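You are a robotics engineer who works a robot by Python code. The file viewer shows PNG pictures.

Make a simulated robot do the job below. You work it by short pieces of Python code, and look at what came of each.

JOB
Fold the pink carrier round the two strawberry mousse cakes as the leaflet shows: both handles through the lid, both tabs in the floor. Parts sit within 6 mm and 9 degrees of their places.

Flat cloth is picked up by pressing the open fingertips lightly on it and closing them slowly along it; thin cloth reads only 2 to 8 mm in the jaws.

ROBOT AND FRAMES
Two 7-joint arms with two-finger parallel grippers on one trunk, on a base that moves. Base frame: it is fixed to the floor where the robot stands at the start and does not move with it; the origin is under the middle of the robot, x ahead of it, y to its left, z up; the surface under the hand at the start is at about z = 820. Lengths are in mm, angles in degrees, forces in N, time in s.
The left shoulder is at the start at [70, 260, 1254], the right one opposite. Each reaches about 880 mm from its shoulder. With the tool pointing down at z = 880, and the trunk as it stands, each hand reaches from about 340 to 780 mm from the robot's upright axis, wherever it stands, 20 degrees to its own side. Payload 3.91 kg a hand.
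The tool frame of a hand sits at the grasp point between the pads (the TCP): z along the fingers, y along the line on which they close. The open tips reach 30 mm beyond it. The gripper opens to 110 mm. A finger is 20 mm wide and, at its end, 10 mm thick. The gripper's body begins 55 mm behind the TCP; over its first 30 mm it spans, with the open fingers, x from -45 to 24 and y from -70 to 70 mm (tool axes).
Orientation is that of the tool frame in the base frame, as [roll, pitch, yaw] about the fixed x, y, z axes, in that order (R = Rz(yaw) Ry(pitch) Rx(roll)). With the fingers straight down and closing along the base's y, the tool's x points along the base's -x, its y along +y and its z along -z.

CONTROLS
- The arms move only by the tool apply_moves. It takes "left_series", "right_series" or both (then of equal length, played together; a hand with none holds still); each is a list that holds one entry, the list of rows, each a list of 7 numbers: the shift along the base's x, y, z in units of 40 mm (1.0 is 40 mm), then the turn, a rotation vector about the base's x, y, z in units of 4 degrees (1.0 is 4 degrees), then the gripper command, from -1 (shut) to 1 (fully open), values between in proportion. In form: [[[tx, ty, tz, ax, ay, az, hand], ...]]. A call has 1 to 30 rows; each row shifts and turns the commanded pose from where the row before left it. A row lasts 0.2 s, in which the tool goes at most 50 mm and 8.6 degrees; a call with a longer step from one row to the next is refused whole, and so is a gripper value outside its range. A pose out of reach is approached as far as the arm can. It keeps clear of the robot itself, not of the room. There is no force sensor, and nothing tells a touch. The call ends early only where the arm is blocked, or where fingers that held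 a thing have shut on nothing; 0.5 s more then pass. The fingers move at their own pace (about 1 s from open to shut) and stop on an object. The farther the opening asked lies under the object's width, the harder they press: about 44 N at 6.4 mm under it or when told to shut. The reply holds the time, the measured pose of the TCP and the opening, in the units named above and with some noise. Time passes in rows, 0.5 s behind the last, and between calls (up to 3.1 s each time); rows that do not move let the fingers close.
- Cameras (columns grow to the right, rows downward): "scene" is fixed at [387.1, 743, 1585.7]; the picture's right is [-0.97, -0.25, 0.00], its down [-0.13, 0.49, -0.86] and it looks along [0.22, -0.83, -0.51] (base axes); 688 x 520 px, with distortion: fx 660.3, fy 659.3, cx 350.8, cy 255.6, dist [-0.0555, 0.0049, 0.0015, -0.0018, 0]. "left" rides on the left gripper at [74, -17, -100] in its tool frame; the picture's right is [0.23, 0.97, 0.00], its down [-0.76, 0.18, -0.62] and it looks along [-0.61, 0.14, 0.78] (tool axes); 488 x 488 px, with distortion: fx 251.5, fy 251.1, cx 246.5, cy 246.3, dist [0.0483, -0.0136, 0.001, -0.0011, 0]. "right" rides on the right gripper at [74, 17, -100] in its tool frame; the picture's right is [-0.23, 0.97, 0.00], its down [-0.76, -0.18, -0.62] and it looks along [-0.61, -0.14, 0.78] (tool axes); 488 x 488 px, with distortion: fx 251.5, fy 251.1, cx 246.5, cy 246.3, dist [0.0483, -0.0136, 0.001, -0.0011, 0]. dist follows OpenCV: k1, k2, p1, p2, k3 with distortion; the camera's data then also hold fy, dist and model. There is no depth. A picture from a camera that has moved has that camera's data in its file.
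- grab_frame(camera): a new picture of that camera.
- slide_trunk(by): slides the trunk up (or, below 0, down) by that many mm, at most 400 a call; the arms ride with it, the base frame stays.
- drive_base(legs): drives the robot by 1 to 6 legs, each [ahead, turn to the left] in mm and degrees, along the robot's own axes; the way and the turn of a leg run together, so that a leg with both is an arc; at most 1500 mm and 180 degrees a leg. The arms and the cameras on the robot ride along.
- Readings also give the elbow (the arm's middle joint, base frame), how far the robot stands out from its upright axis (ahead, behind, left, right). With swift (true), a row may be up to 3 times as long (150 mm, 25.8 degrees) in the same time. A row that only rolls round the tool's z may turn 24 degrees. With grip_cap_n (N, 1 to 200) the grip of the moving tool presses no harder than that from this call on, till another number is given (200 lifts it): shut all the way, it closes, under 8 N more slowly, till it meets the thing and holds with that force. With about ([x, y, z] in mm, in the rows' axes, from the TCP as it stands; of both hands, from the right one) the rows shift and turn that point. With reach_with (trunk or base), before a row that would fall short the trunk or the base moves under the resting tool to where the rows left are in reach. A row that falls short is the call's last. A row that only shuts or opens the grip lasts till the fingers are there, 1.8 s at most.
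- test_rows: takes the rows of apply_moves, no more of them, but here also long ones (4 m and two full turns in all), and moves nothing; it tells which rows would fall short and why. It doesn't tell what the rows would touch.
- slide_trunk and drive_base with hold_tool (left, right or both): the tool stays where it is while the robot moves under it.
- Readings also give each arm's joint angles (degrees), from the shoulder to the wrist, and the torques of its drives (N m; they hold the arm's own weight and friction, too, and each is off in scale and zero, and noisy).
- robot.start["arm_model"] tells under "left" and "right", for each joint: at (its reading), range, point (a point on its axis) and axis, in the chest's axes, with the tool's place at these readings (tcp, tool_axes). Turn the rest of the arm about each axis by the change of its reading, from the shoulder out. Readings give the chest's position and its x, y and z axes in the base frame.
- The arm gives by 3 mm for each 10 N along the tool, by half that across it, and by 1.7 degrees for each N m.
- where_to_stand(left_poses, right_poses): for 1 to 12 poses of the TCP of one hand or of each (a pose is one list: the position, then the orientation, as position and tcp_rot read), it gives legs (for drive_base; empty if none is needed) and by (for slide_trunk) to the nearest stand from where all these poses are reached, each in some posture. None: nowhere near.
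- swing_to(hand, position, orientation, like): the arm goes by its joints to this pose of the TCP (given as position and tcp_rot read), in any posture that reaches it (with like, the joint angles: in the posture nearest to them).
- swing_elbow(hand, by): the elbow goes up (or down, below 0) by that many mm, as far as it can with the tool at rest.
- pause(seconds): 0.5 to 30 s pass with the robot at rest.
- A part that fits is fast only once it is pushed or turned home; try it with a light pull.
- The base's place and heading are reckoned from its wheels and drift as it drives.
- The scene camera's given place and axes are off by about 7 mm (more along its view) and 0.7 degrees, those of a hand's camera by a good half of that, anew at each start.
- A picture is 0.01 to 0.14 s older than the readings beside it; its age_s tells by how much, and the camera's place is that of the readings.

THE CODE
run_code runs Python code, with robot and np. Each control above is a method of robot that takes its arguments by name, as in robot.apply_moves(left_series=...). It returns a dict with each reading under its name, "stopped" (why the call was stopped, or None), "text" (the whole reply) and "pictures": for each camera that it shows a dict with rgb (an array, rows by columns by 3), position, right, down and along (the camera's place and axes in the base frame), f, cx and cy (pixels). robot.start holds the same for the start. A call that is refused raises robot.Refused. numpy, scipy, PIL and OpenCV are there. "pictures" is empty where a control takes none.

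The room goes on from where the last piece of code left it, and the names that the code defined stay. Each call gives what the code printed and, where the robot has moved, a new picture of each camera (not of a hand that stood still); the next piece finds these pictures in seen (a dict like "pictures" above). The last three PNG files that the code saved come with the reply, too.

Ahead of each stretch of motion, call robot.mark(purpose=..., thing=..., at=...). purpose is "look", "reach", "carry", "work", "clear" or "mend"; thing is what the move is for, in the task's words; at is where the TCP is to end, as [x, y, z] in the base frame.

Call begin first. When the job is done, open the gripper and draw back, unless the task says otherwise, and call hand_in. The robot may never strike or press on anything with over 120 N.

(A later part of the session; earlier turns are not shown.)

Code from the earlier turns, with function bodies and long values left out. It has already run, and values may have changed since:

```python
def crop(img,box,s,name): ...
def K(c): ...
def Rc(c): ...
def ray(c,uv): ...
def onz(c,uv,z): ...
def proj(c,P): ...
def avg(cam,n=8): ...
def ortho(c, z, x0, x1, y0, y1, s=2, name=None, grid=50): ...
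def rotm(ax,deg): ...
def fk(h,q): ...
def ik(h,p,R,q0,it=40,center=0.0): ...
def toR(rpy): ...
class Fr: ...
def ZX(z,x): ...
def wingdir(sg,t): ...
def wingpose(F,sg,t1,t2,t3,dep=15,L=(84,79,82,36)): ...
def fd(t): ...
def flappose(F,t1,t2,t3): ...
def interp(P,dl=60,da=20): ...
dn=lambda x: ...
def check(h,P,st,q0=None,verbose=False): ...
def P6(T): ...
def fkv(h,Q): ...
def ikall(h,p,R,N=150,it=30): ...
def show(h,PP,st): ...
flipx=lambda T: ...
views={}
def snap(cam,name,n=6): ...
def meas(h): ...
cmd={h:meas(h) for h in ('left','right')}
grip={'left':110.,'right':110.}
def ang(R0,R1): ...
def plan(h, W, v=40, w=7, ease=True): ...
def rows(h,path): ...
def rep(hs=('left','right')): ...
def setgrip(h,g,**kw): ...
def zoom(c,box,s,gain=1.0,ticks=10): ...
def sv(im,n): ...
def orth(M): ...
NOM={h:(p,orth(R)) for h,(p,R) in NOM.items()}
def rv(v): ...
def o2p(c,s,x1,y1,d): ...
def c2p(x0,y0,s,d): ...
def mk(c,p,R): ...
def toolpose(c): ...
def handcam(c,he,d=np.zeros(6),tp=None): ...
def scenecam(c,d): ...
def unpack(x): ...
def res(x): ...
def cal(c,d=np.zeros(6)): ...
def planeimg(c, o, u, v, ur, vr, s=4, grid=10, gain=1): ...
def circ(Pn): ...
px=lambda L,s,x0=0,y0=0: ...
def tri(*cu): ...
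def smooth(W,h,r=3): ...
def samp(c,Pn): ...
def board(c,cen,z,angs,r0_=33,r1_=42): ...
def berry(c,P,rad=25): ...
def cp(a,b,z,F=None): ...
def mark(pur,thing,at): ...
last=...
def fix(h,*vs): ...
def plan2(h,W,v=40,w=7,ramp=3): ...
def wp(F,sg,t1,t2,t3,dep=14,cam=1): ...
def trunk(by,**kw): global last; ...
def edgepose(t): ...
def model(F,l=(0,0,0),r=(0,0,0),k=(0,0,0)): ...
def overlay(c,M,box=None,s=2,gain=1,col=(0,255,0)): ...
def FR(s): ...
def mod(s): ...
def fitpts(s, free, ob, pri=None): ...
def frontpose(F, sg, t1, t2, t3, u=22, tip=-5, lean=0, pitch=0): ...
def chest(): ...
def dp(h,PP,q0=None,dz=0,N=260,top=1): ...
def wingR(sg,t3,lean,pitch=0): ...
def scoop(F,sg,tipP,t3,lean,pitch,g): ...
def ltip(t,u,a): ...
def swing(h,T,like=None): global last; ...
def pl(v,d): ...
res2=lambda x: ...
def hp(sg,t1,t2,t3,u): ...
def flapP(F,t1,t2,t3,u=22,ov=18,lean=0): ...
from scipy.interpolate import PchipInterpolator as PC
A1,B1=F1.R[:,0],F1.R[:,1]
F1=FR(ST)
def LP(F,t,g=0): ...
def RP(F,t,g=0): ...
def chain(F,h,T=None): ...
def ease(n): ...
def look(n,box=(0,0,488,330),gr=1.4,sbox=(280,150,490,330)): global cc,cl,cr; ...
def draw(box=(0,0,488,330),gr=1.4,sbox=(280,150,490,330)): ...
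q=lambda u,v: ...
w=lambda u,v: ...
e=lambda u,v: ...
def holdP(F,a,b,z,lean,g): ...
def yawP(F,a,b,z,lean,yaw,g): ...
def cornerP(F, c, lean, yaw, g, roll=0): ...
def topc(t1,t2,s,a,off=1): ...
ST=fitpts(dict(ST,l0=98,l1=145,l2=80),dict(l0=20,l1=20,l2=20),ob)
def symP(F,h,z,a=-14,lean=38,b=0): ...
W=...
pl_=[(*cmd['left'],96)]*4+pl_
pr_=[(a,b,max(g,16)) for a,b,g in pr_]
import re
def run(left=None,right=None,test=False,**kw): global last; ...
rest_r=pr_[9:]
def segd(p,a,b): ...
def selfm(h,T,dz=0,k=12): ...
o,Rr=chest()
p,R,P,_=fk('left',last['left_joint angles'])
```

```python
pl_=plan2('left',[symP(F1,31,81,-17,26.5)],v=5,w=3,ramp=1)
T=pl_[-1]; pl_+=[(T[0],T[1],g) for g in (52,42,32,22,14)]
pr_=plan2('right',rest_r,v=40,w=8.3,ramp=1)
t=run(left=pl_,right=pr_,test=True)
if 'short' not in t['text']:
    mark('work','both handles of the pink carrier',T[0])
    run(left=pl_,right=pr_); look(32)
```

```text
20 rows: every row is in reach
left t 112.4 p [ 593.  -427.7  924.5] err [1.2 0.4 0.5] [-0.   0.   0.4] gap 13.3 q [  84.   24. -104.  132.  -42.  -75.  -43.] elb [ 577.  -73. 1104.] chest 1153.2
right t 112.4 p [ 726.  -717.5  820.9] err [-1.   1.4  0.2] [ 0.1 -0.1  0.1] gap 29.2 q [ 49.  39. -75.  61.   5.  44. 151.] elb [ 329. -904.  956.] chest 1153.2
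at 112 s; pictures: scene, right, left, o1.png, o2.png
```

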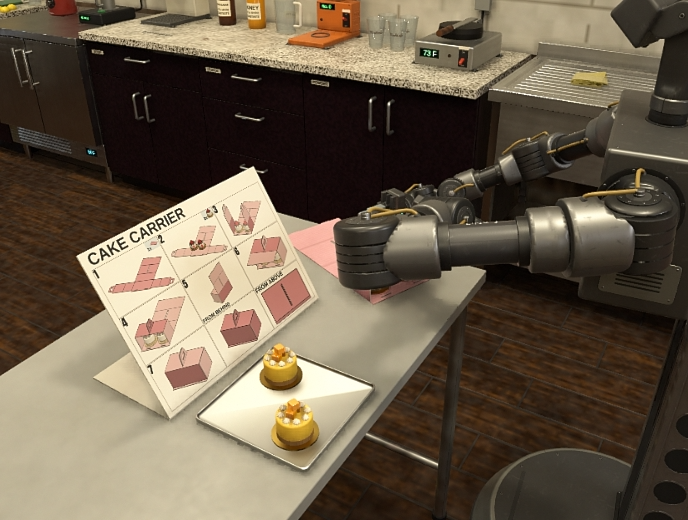

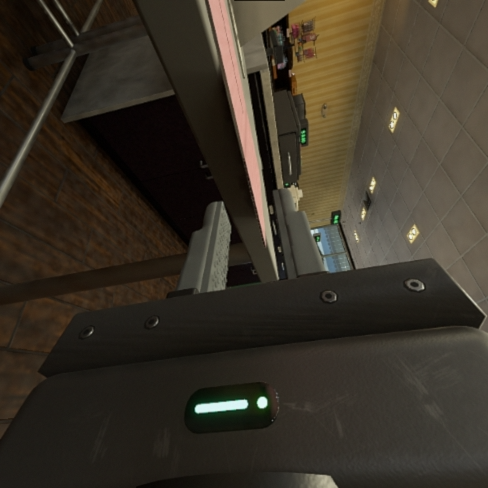

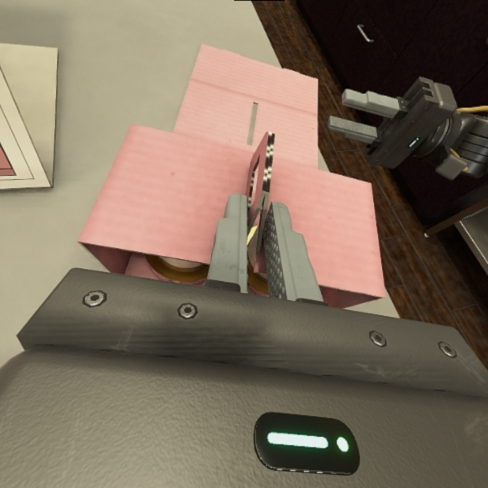

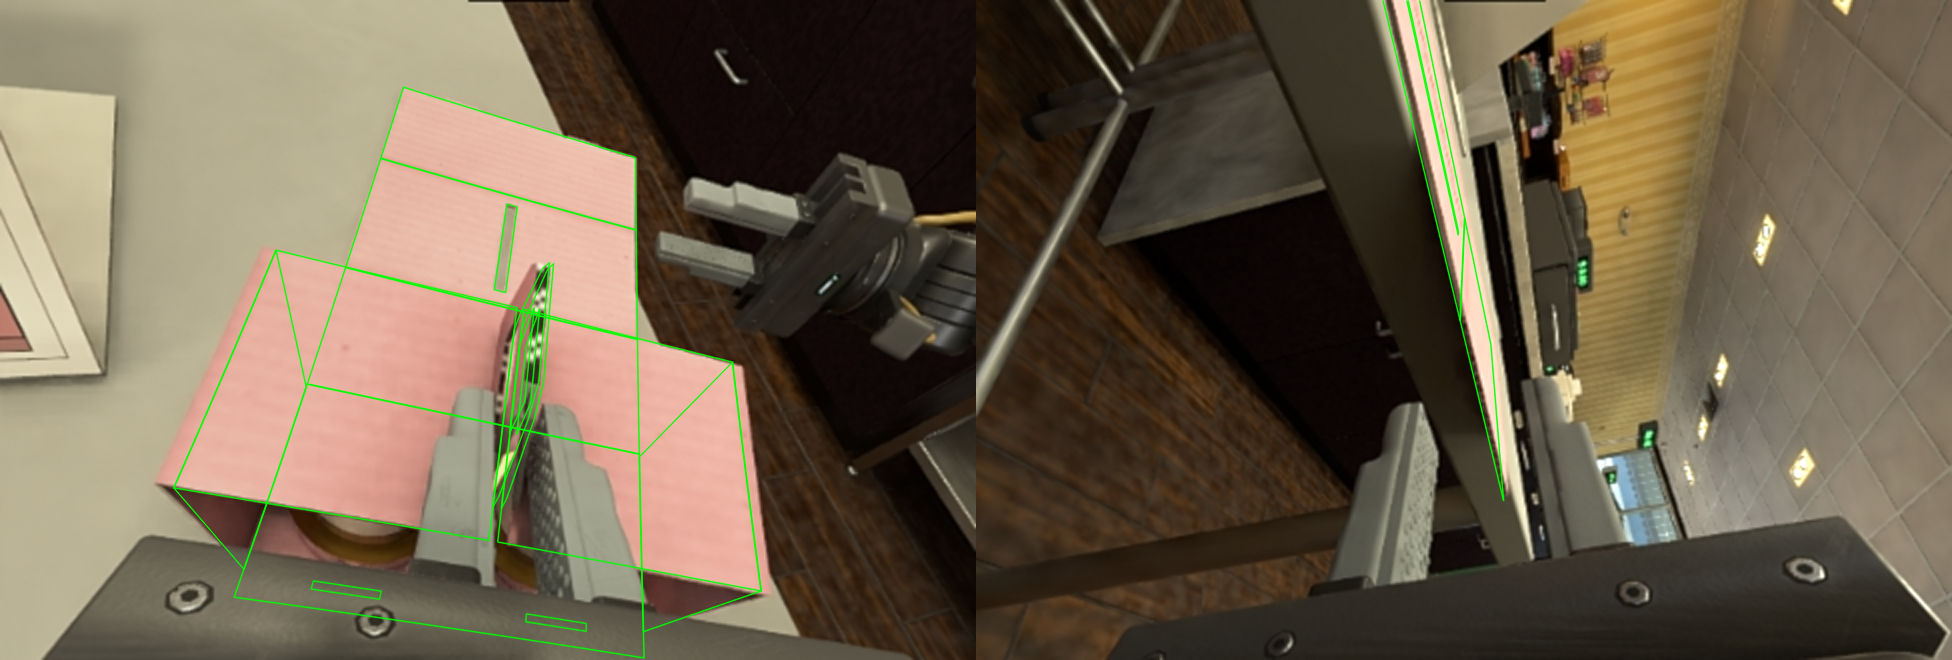

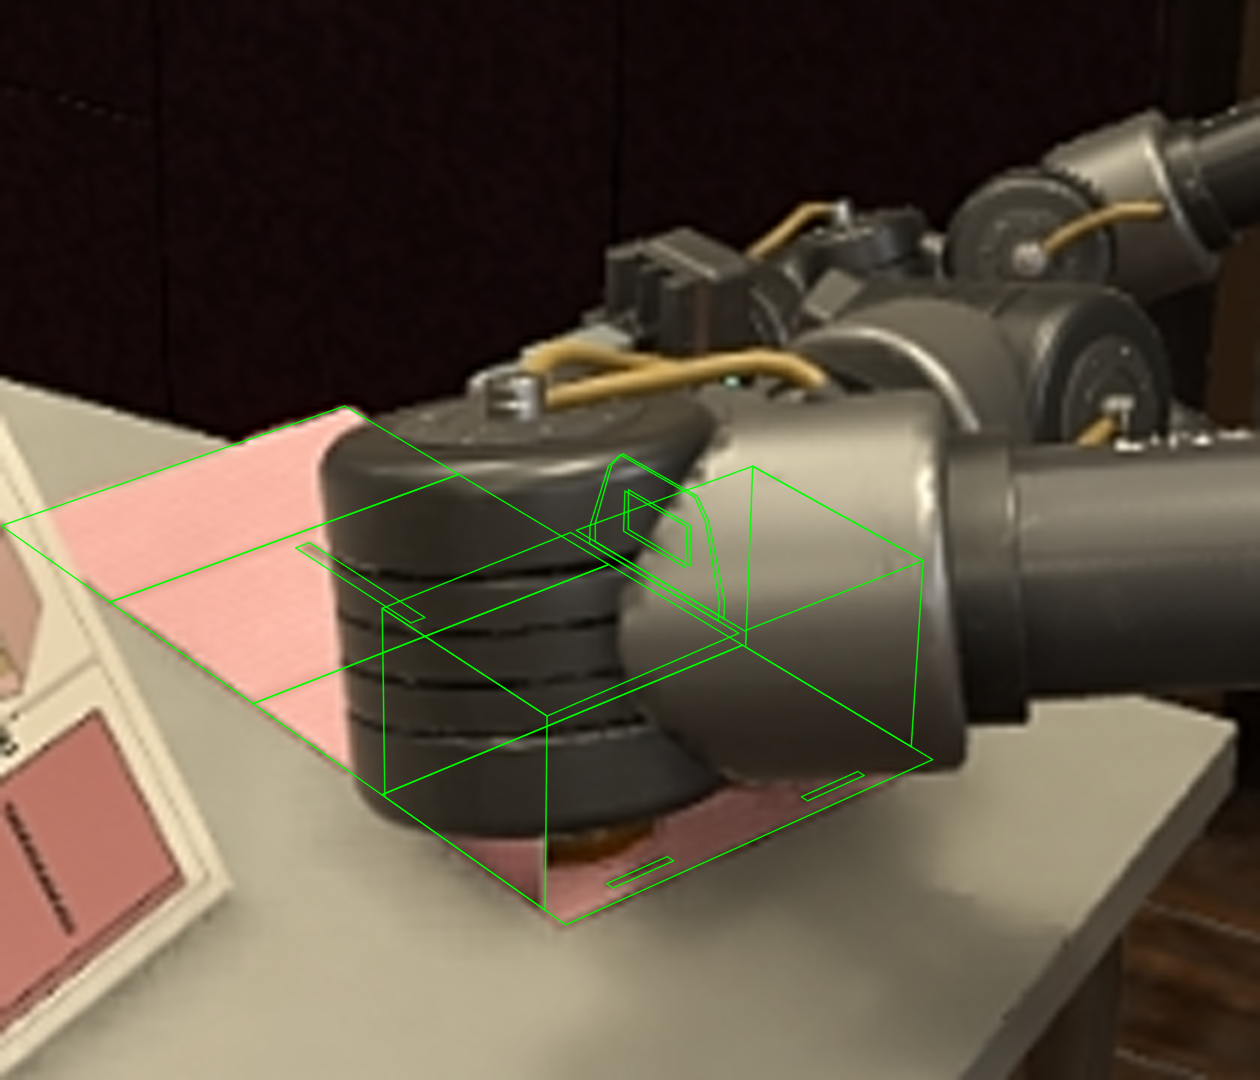

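```python
fix('left',views['L32']); fix('right',views['R32'])
T=symP(F1,31,81,-17,26.5); TL=T
pl_=[(T[0],T[1],14),(T[0],T[1],0)]
TR=flapP(F1,0,0,0,u=24,ov=19)
pr_=plan2('right',[(*TR,18)],v=18,ramp=2)+[(*TR,0)]
mark('reach','back flap of the pink carrier',TR[0])
run(left=pl_,right=pr_); ST.update(l2=90,r2=90); look(33)
sv(np.hstack([zoom(cl,(170,50,390,300),4,1,0),overlay(cl,mod(ST),(170,50,390,300),4)]),'o2.png')
```

```text
fix left [ 0.7 -0.  -0.7]
fix right [-0.7  0.8  0.9]
left t 114.9 p [ 592.  -427.7  926. ] err [0.2 0.4 2. ] [ 0. -0. -0.] gap 3.3 q [  83.   24. -103.  132.  -41.  -75.  -46.] elb [ 578.  -71. 1105.] chest 1153.3
right t 114.9 p [ 760.2 -681.3  820.8] err [1.4 0.2 0.1] [ 0.  -0.1  0.2] gap 0.9 q [ 52.  32. -75.  54.   3.  44. 150.] elb [ 361. -869.  951.] chest 1153.3
at 115 s; pictures: scene, right, left, o1.png, o2.png
```

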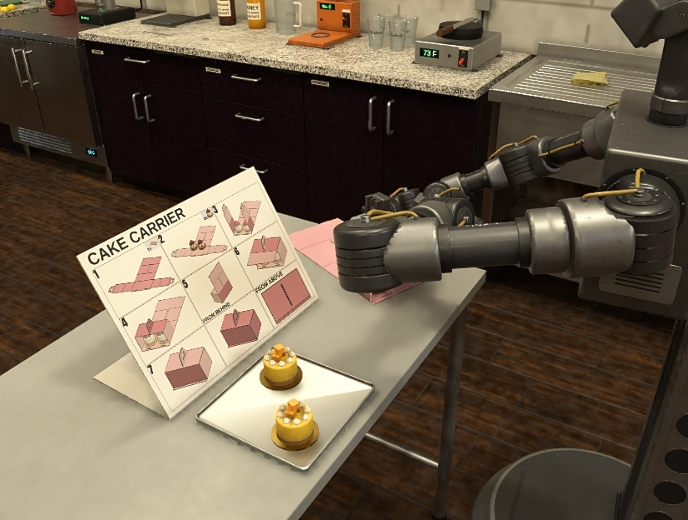

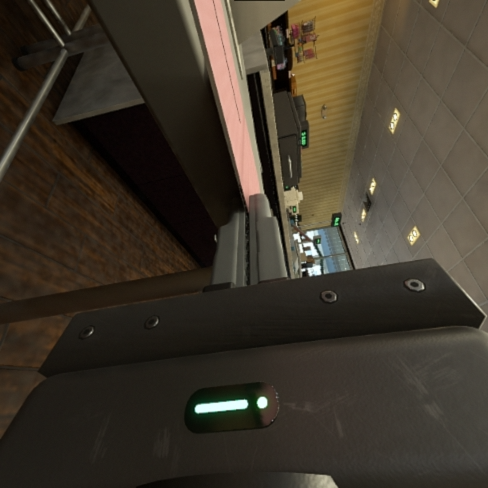

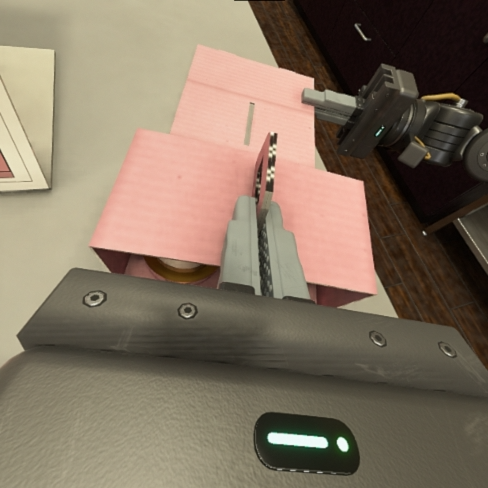

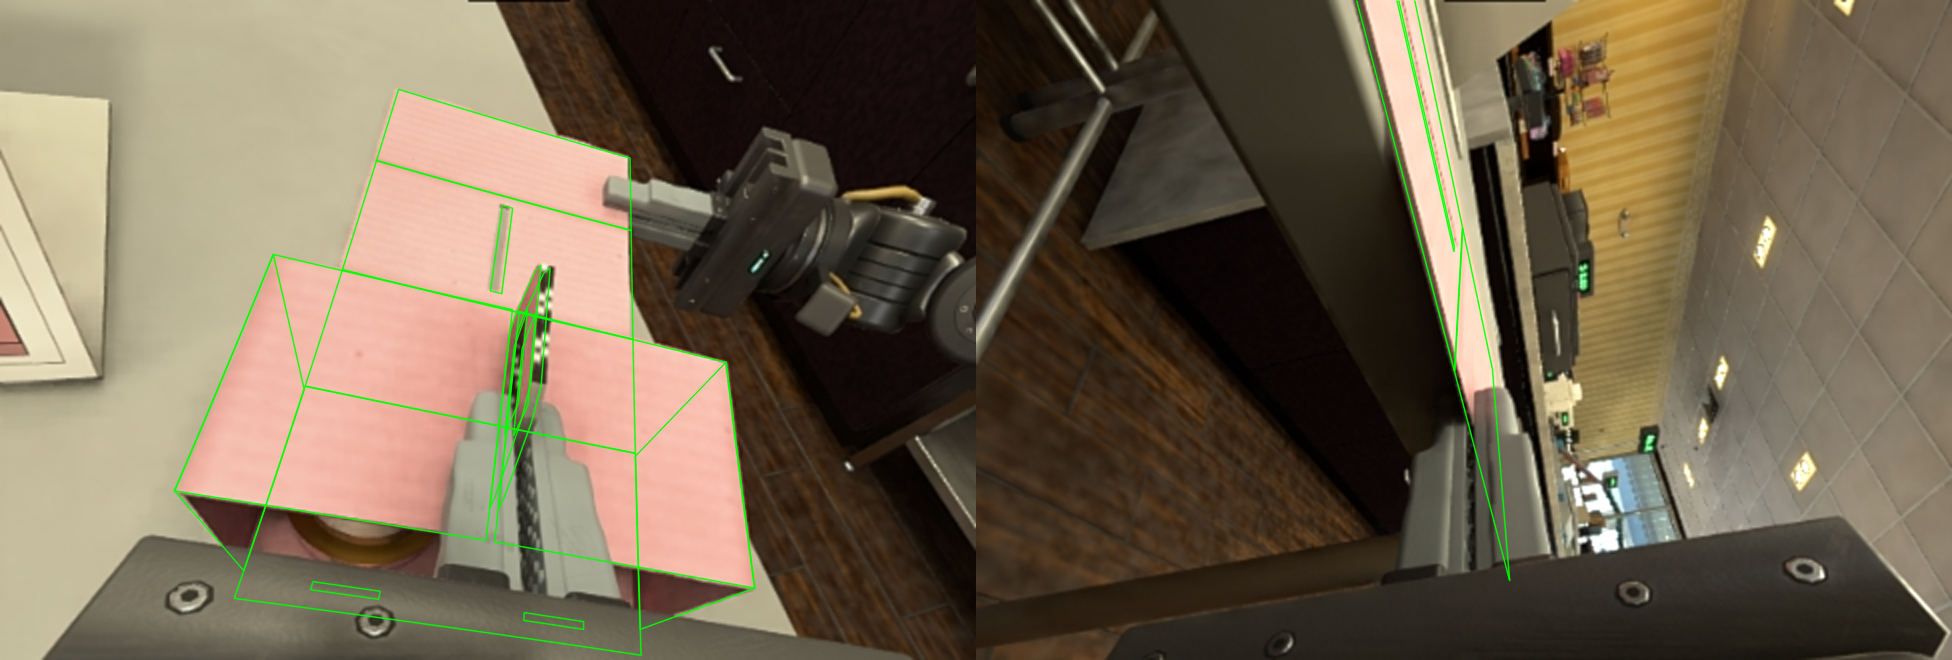

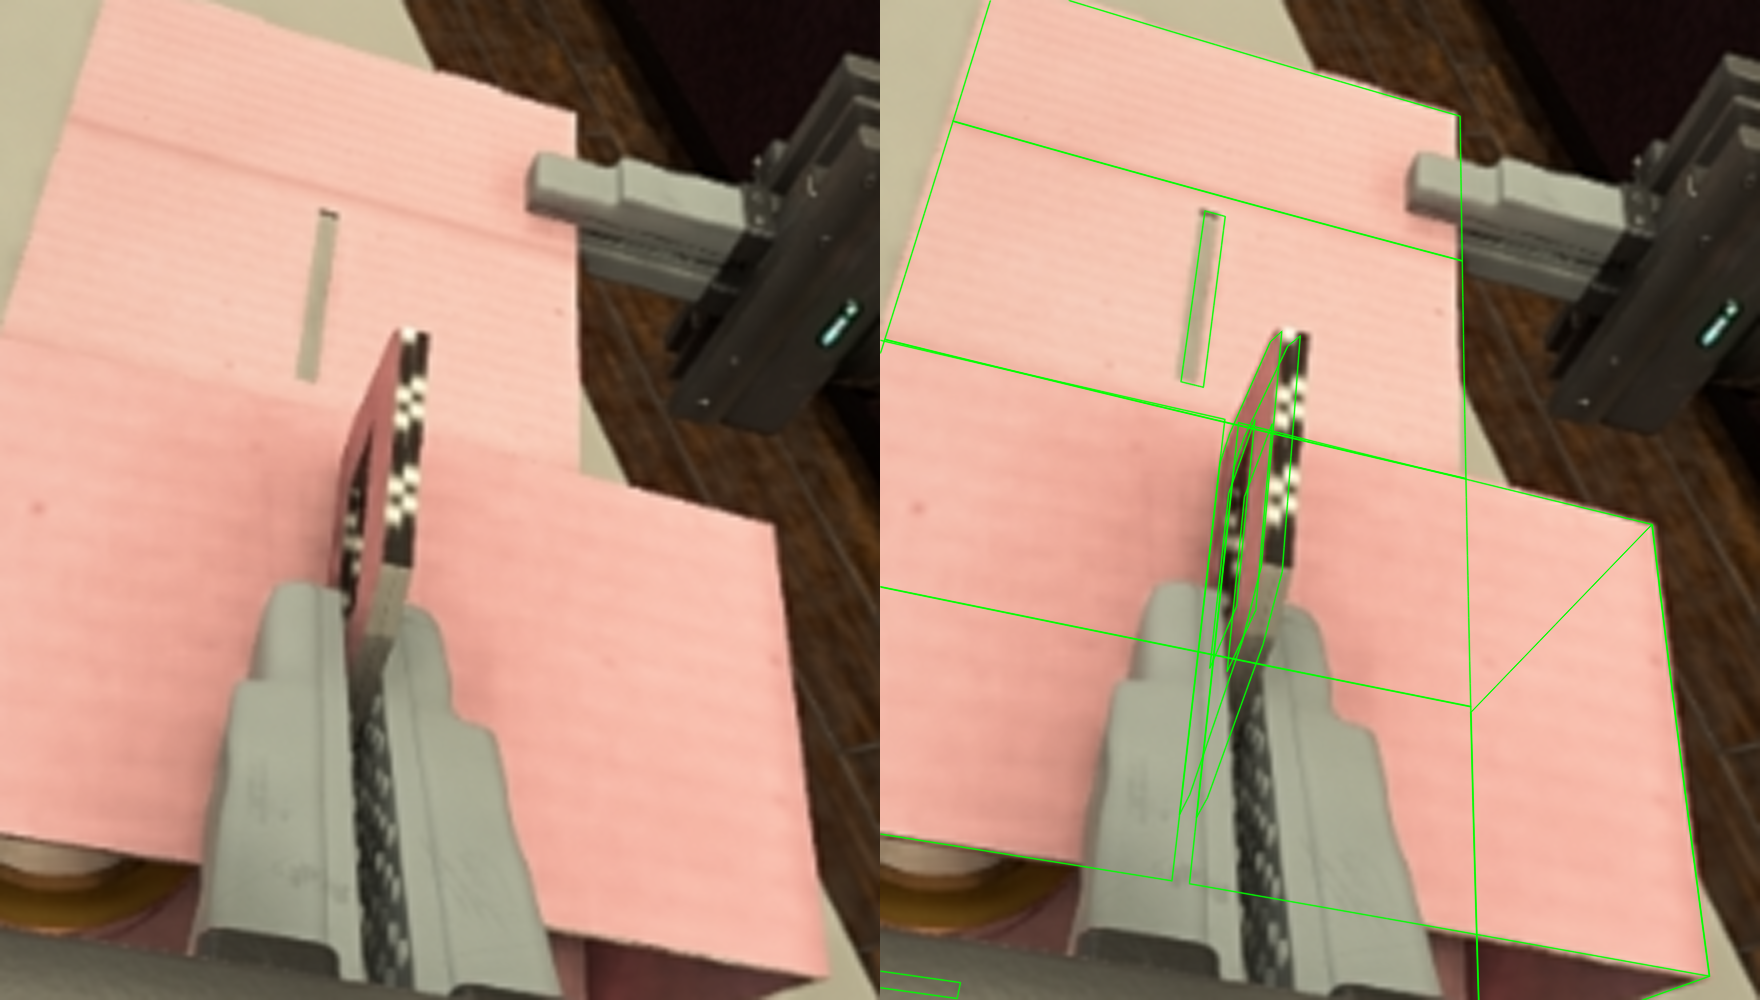

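```python
def FP(t,g=0,F=None,db=0): 
    p,R=flapP(F or F1,*t,u=24,ov=19); return (p+B1*db,R,g)
fk_=PC([0,.25,.6,1],[(0,0,0),(10,31,34),(40,76,80),(78,128,132)])
pr_=[FP(fk_(s)) for s in ease(24)]
t=run(right=pr_,test=True)
if 'short' not in t['text']:
    mark('work','back and lid of the pink carrier',pr_[-1][0])
    run(right=pr_); ST.update(k0=78,k1=128,k2=132); look(34)
    sv(np.hstack([zoom(cl,(170,0,390,250),4,1,0),overlay(cl,mod(ST),(170,0,390,250),4)]),'o3.png')
```

```text
24 rows: every row is in reach
right t 120.1 p [ 556.1 -524.   993.3] err [ 2.  -2.3  0.3] [-0.1 -0.1 -0. ] gap 0.9 q [  67.   49. -101.  130.   22.  -16.   17.] elb [ 330. -953. 1042.] chest 1153.1
at 120 s; pictures: scene, right, o1.png, o2.png, o3.png
```

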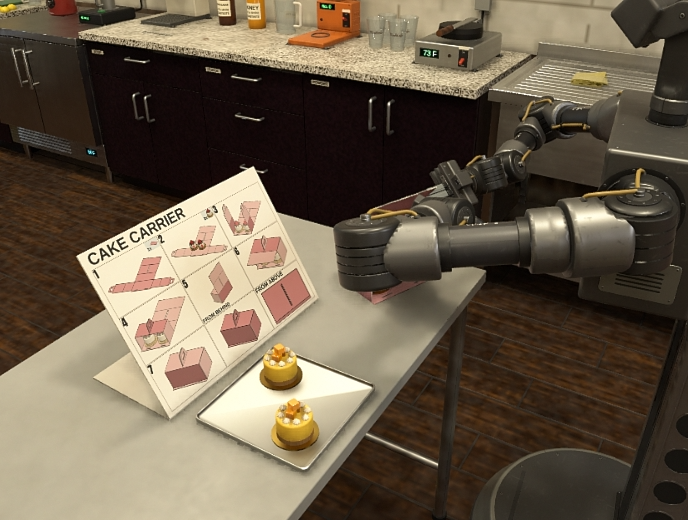

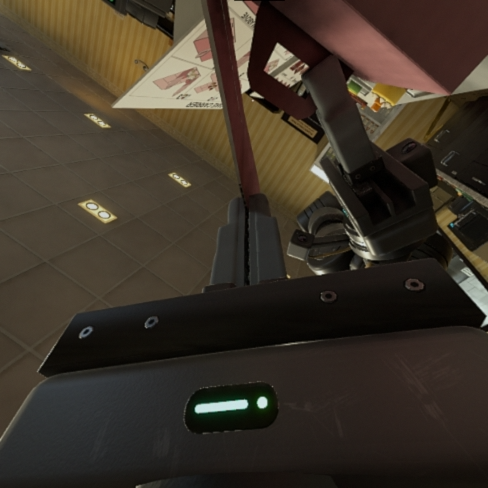

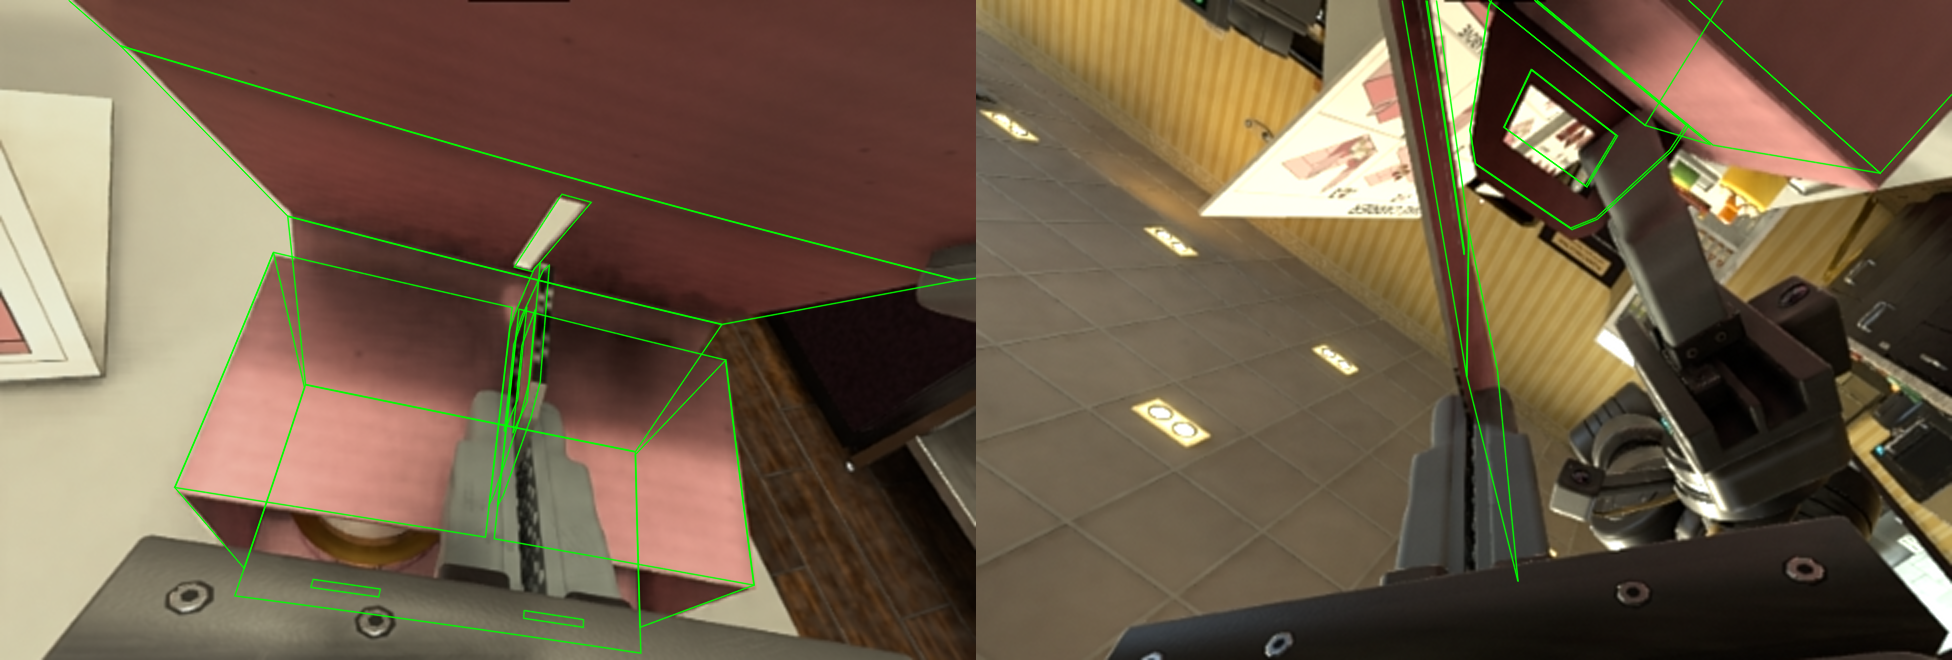

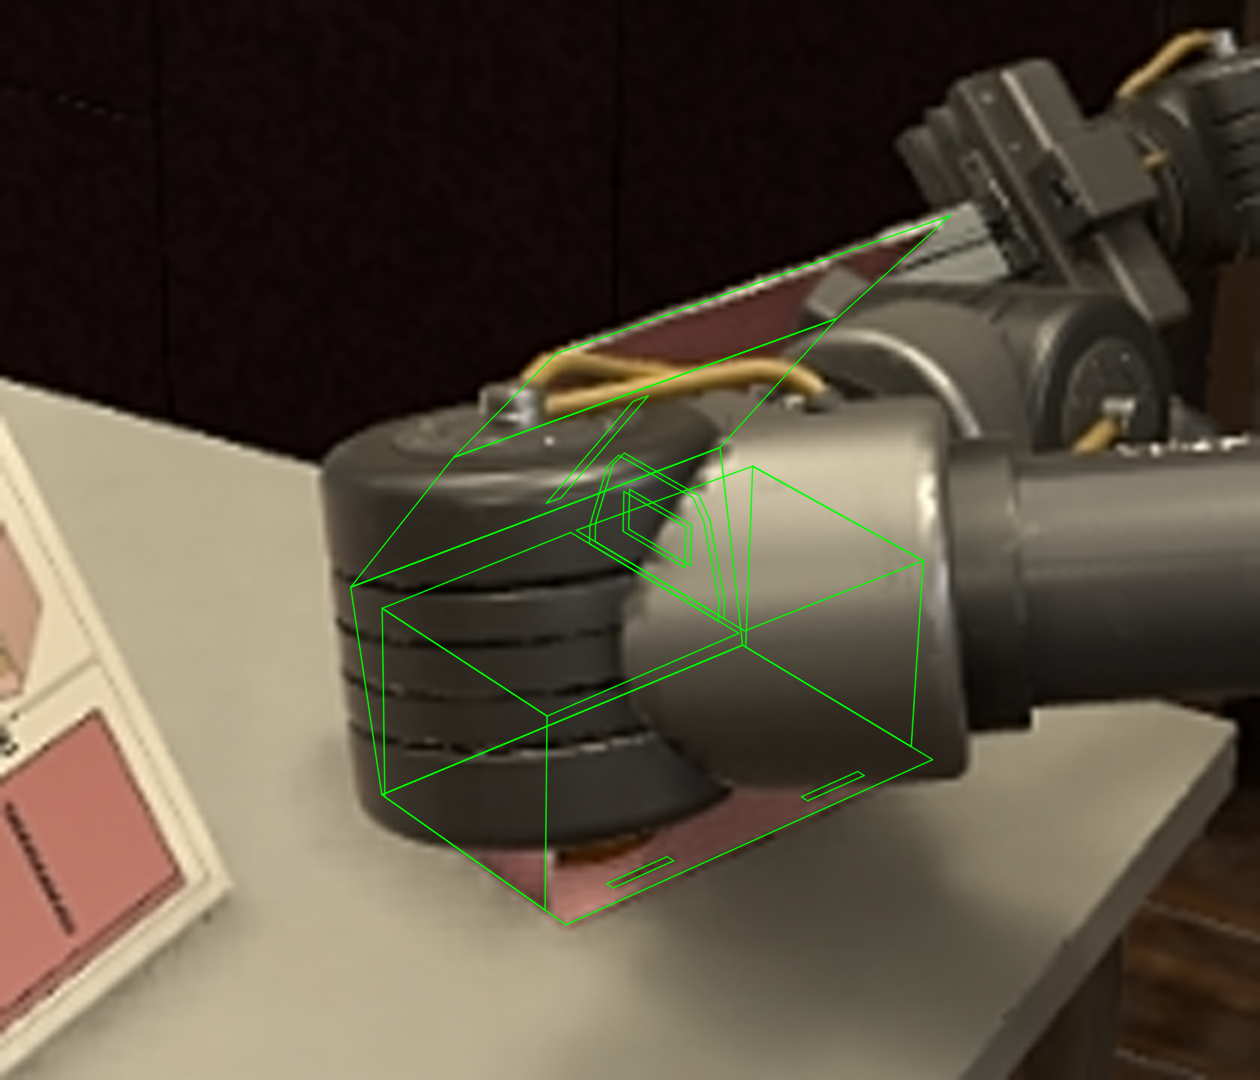

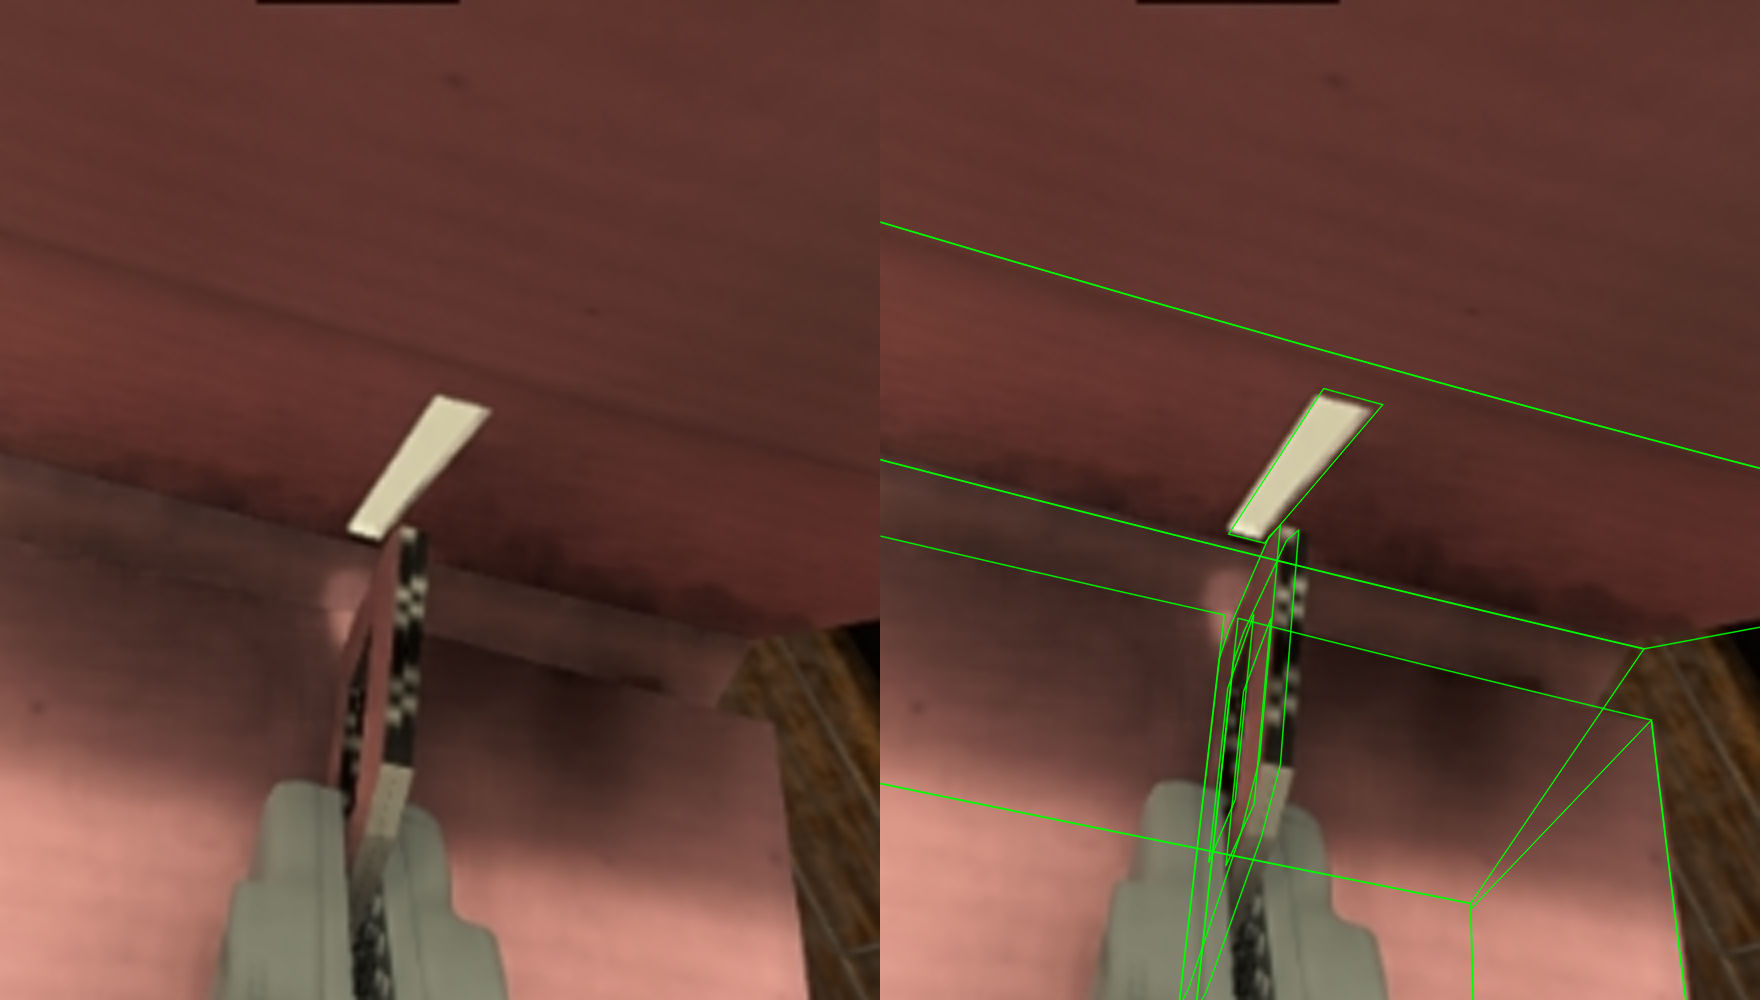

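```python
def onplane(c,uv,o,n):
    d=ray(c,uv); return c['position']+d*(((o-c['position'])@n)/(d@n))[:,None]
M=mod(ST); nl=F1.R@fd(128+90)
sl_=F1.inv(onplane(cl,px([(437,395),(491,409),(379,540),(347,530)],4,170,0),M['lid'][0]+nl,nl)); print(sl_.round(1))
ht=F1.inv(onz(cl,px([(402,540),(428,545),(412,768),(381,764)],4,170,0),F1.O[2]+121)); print(ht.round(1))
db=float(np.clip(sl_[:,1].mean()-ht[:,1].mean(),-1.5,1.5)); print(db)
fk_=PC([0,1],[(78,128,132),(84,140,145)])
pr_=[FP(fk_(s)) for s in ease(6)]; pl_=[(cmd['left'][0]+B1*db,cmd['left'][1],0)]
run(left=pl_,right=pr_); ST.update(k0=84,k1=140,k2=145); look(35)
sv(np.hstack([zoom(cl,(170,50,390,250),4,1.3,0),zoom(cr,(180,0,400,200),4,2.2,0)]),'o2.png')
```

```text
[[  9.1   4.1 147.1]
 [  9.   -2.1 147.2]
 [ 52.7  -1.6  91.3]
 [ 51.8   4.5  92.4]]
[[ 17.9   0.8 121. ]
 [ 18.2  -2.9 121. ]
 [-19.8  -2.9 121. ]
 [-20.2   1.  121. ]]
1.5
left t 121.6 p [ 592.3 -427.   925.9] err [-0.4 -0.1  1.9] [ 0.  -0.   0.1] gap 3.3 q [  81.   26. -102.  132.  -37.  -74.  -52.] elb [ 573.  -63. 1094.] chest 1152.9
right t 121.6 p [ 535.1 -505.7  975. ] err [ 1.8 -0.2 -1.2] [ 0.2 -0.  -0. ] gap 0.9 q [  63.   47. -103.  132.   26.  -18.   -2.] elb [ 328. -943. 1021.] chest 1152.9
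at 122 s; pictures: scene, right, o1.png, o2.png
```

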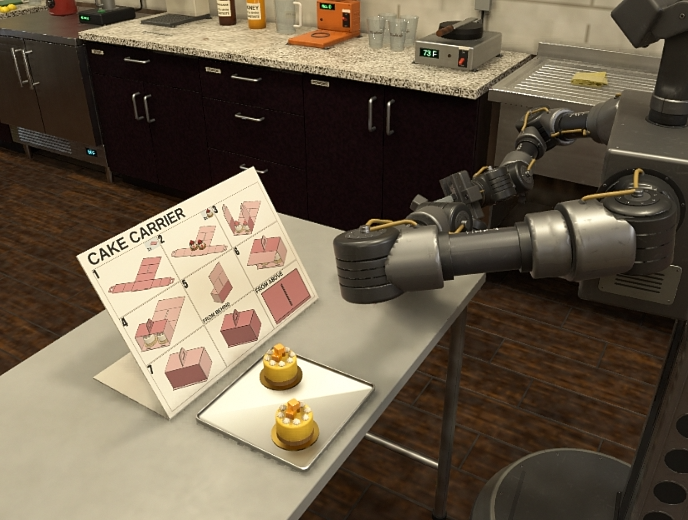

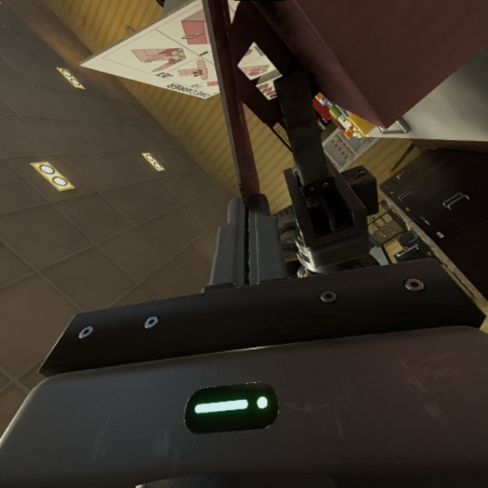

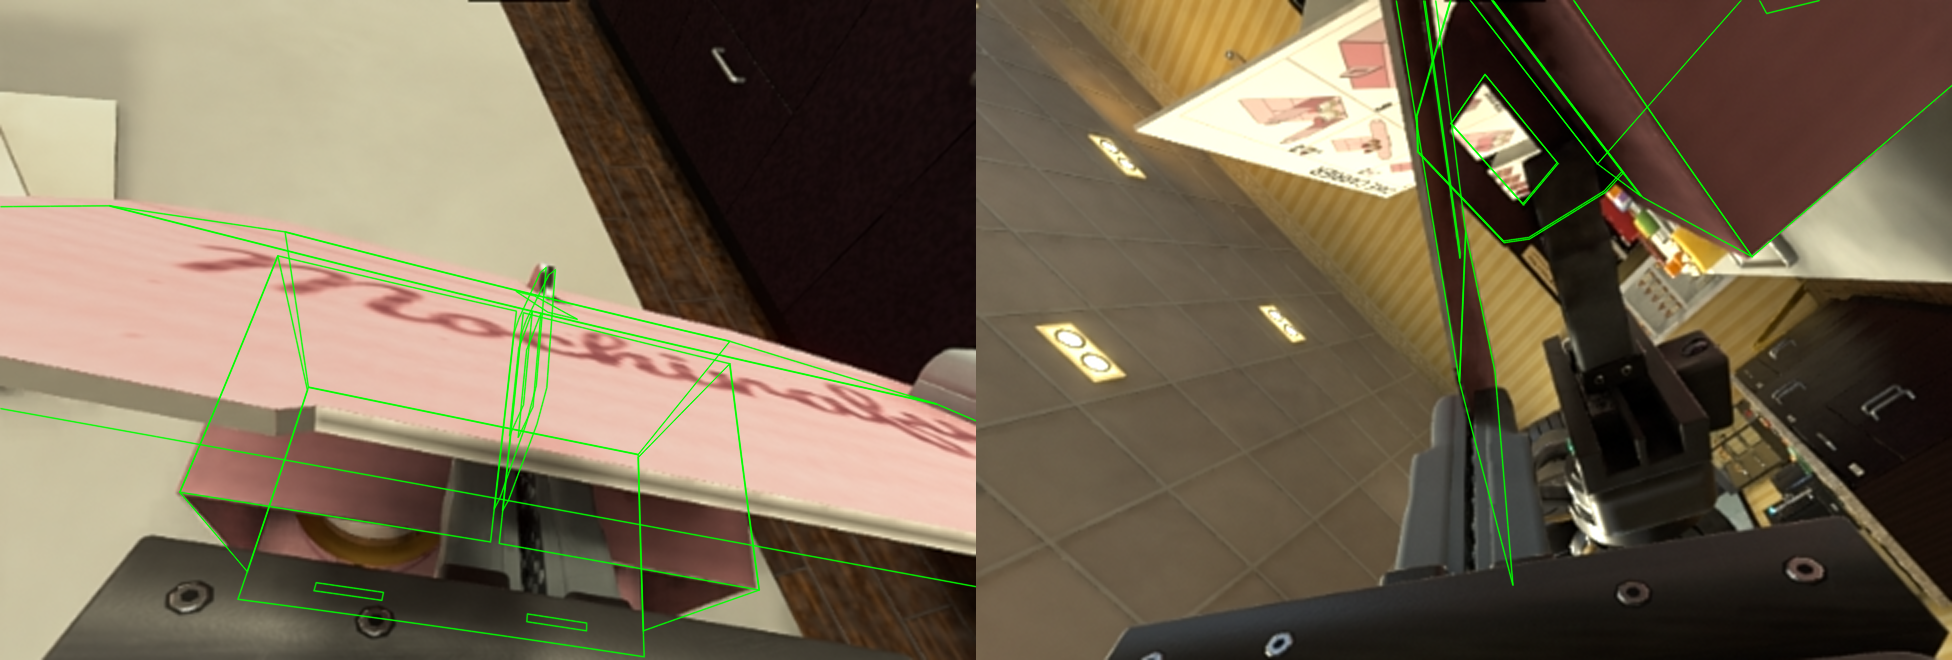

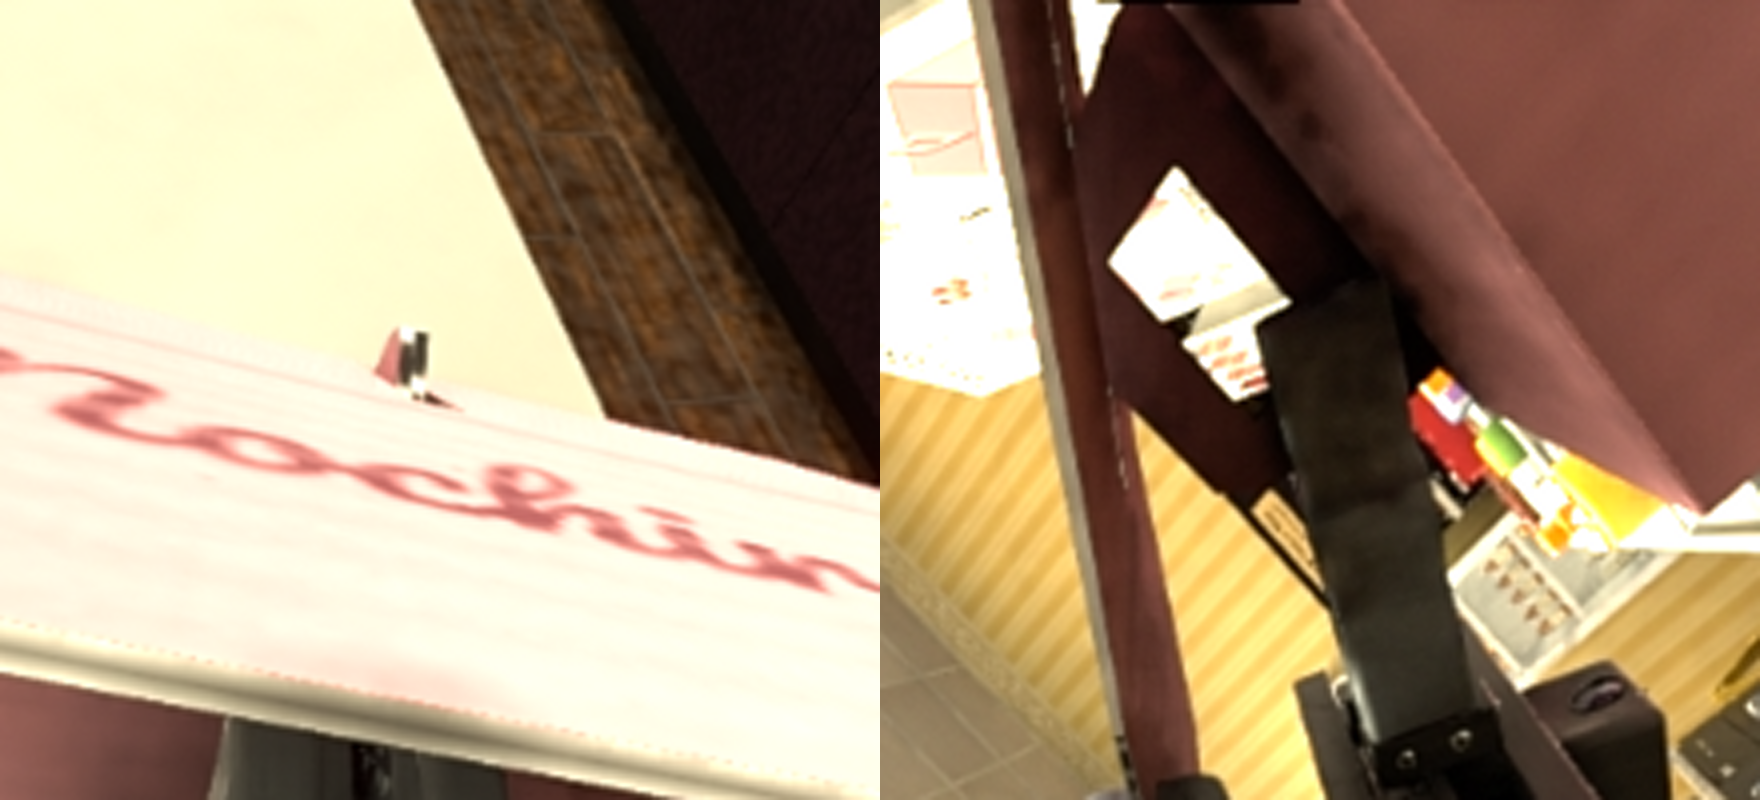

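```python
fk_=PC([0,1],[(84,140,145),(90,149,148)])
pr_=[FP(fk_(s)) for s in ease(5)]
run(right=pr_); ST.update(k0=90,k1=149,k2=148); look(36)
W=[symP(F1,7,81,-58,27,b=1.5),symP(F1,7,68,-60,27,b=80),symP(F1,7,72,-45,30,b=170),symP(F1,10,140,-35,50,b=170)]
pl_=[(*cmd['left'],14)]+[(a,b,max(g,14)) for a,b,g in plan2('left',smooth(W,'left',12),v=24,w=6,ramp=2)]
run(left=pl_,test=True);
```

```text
right t 123.0 p [ 519.9 -494.7  962.3] err [ 0.7 -0.2 -0.9] [ 0.1  0.  -0.1] gap 0.9 q [  59.   45. -103.  133.   28.  -19.  -10.] elb [ 327. -938. 1001.] chest 1152.9
15 rows: every row is in reach
at 123 s; pictures: scene, right, o1.png, o2.png
```

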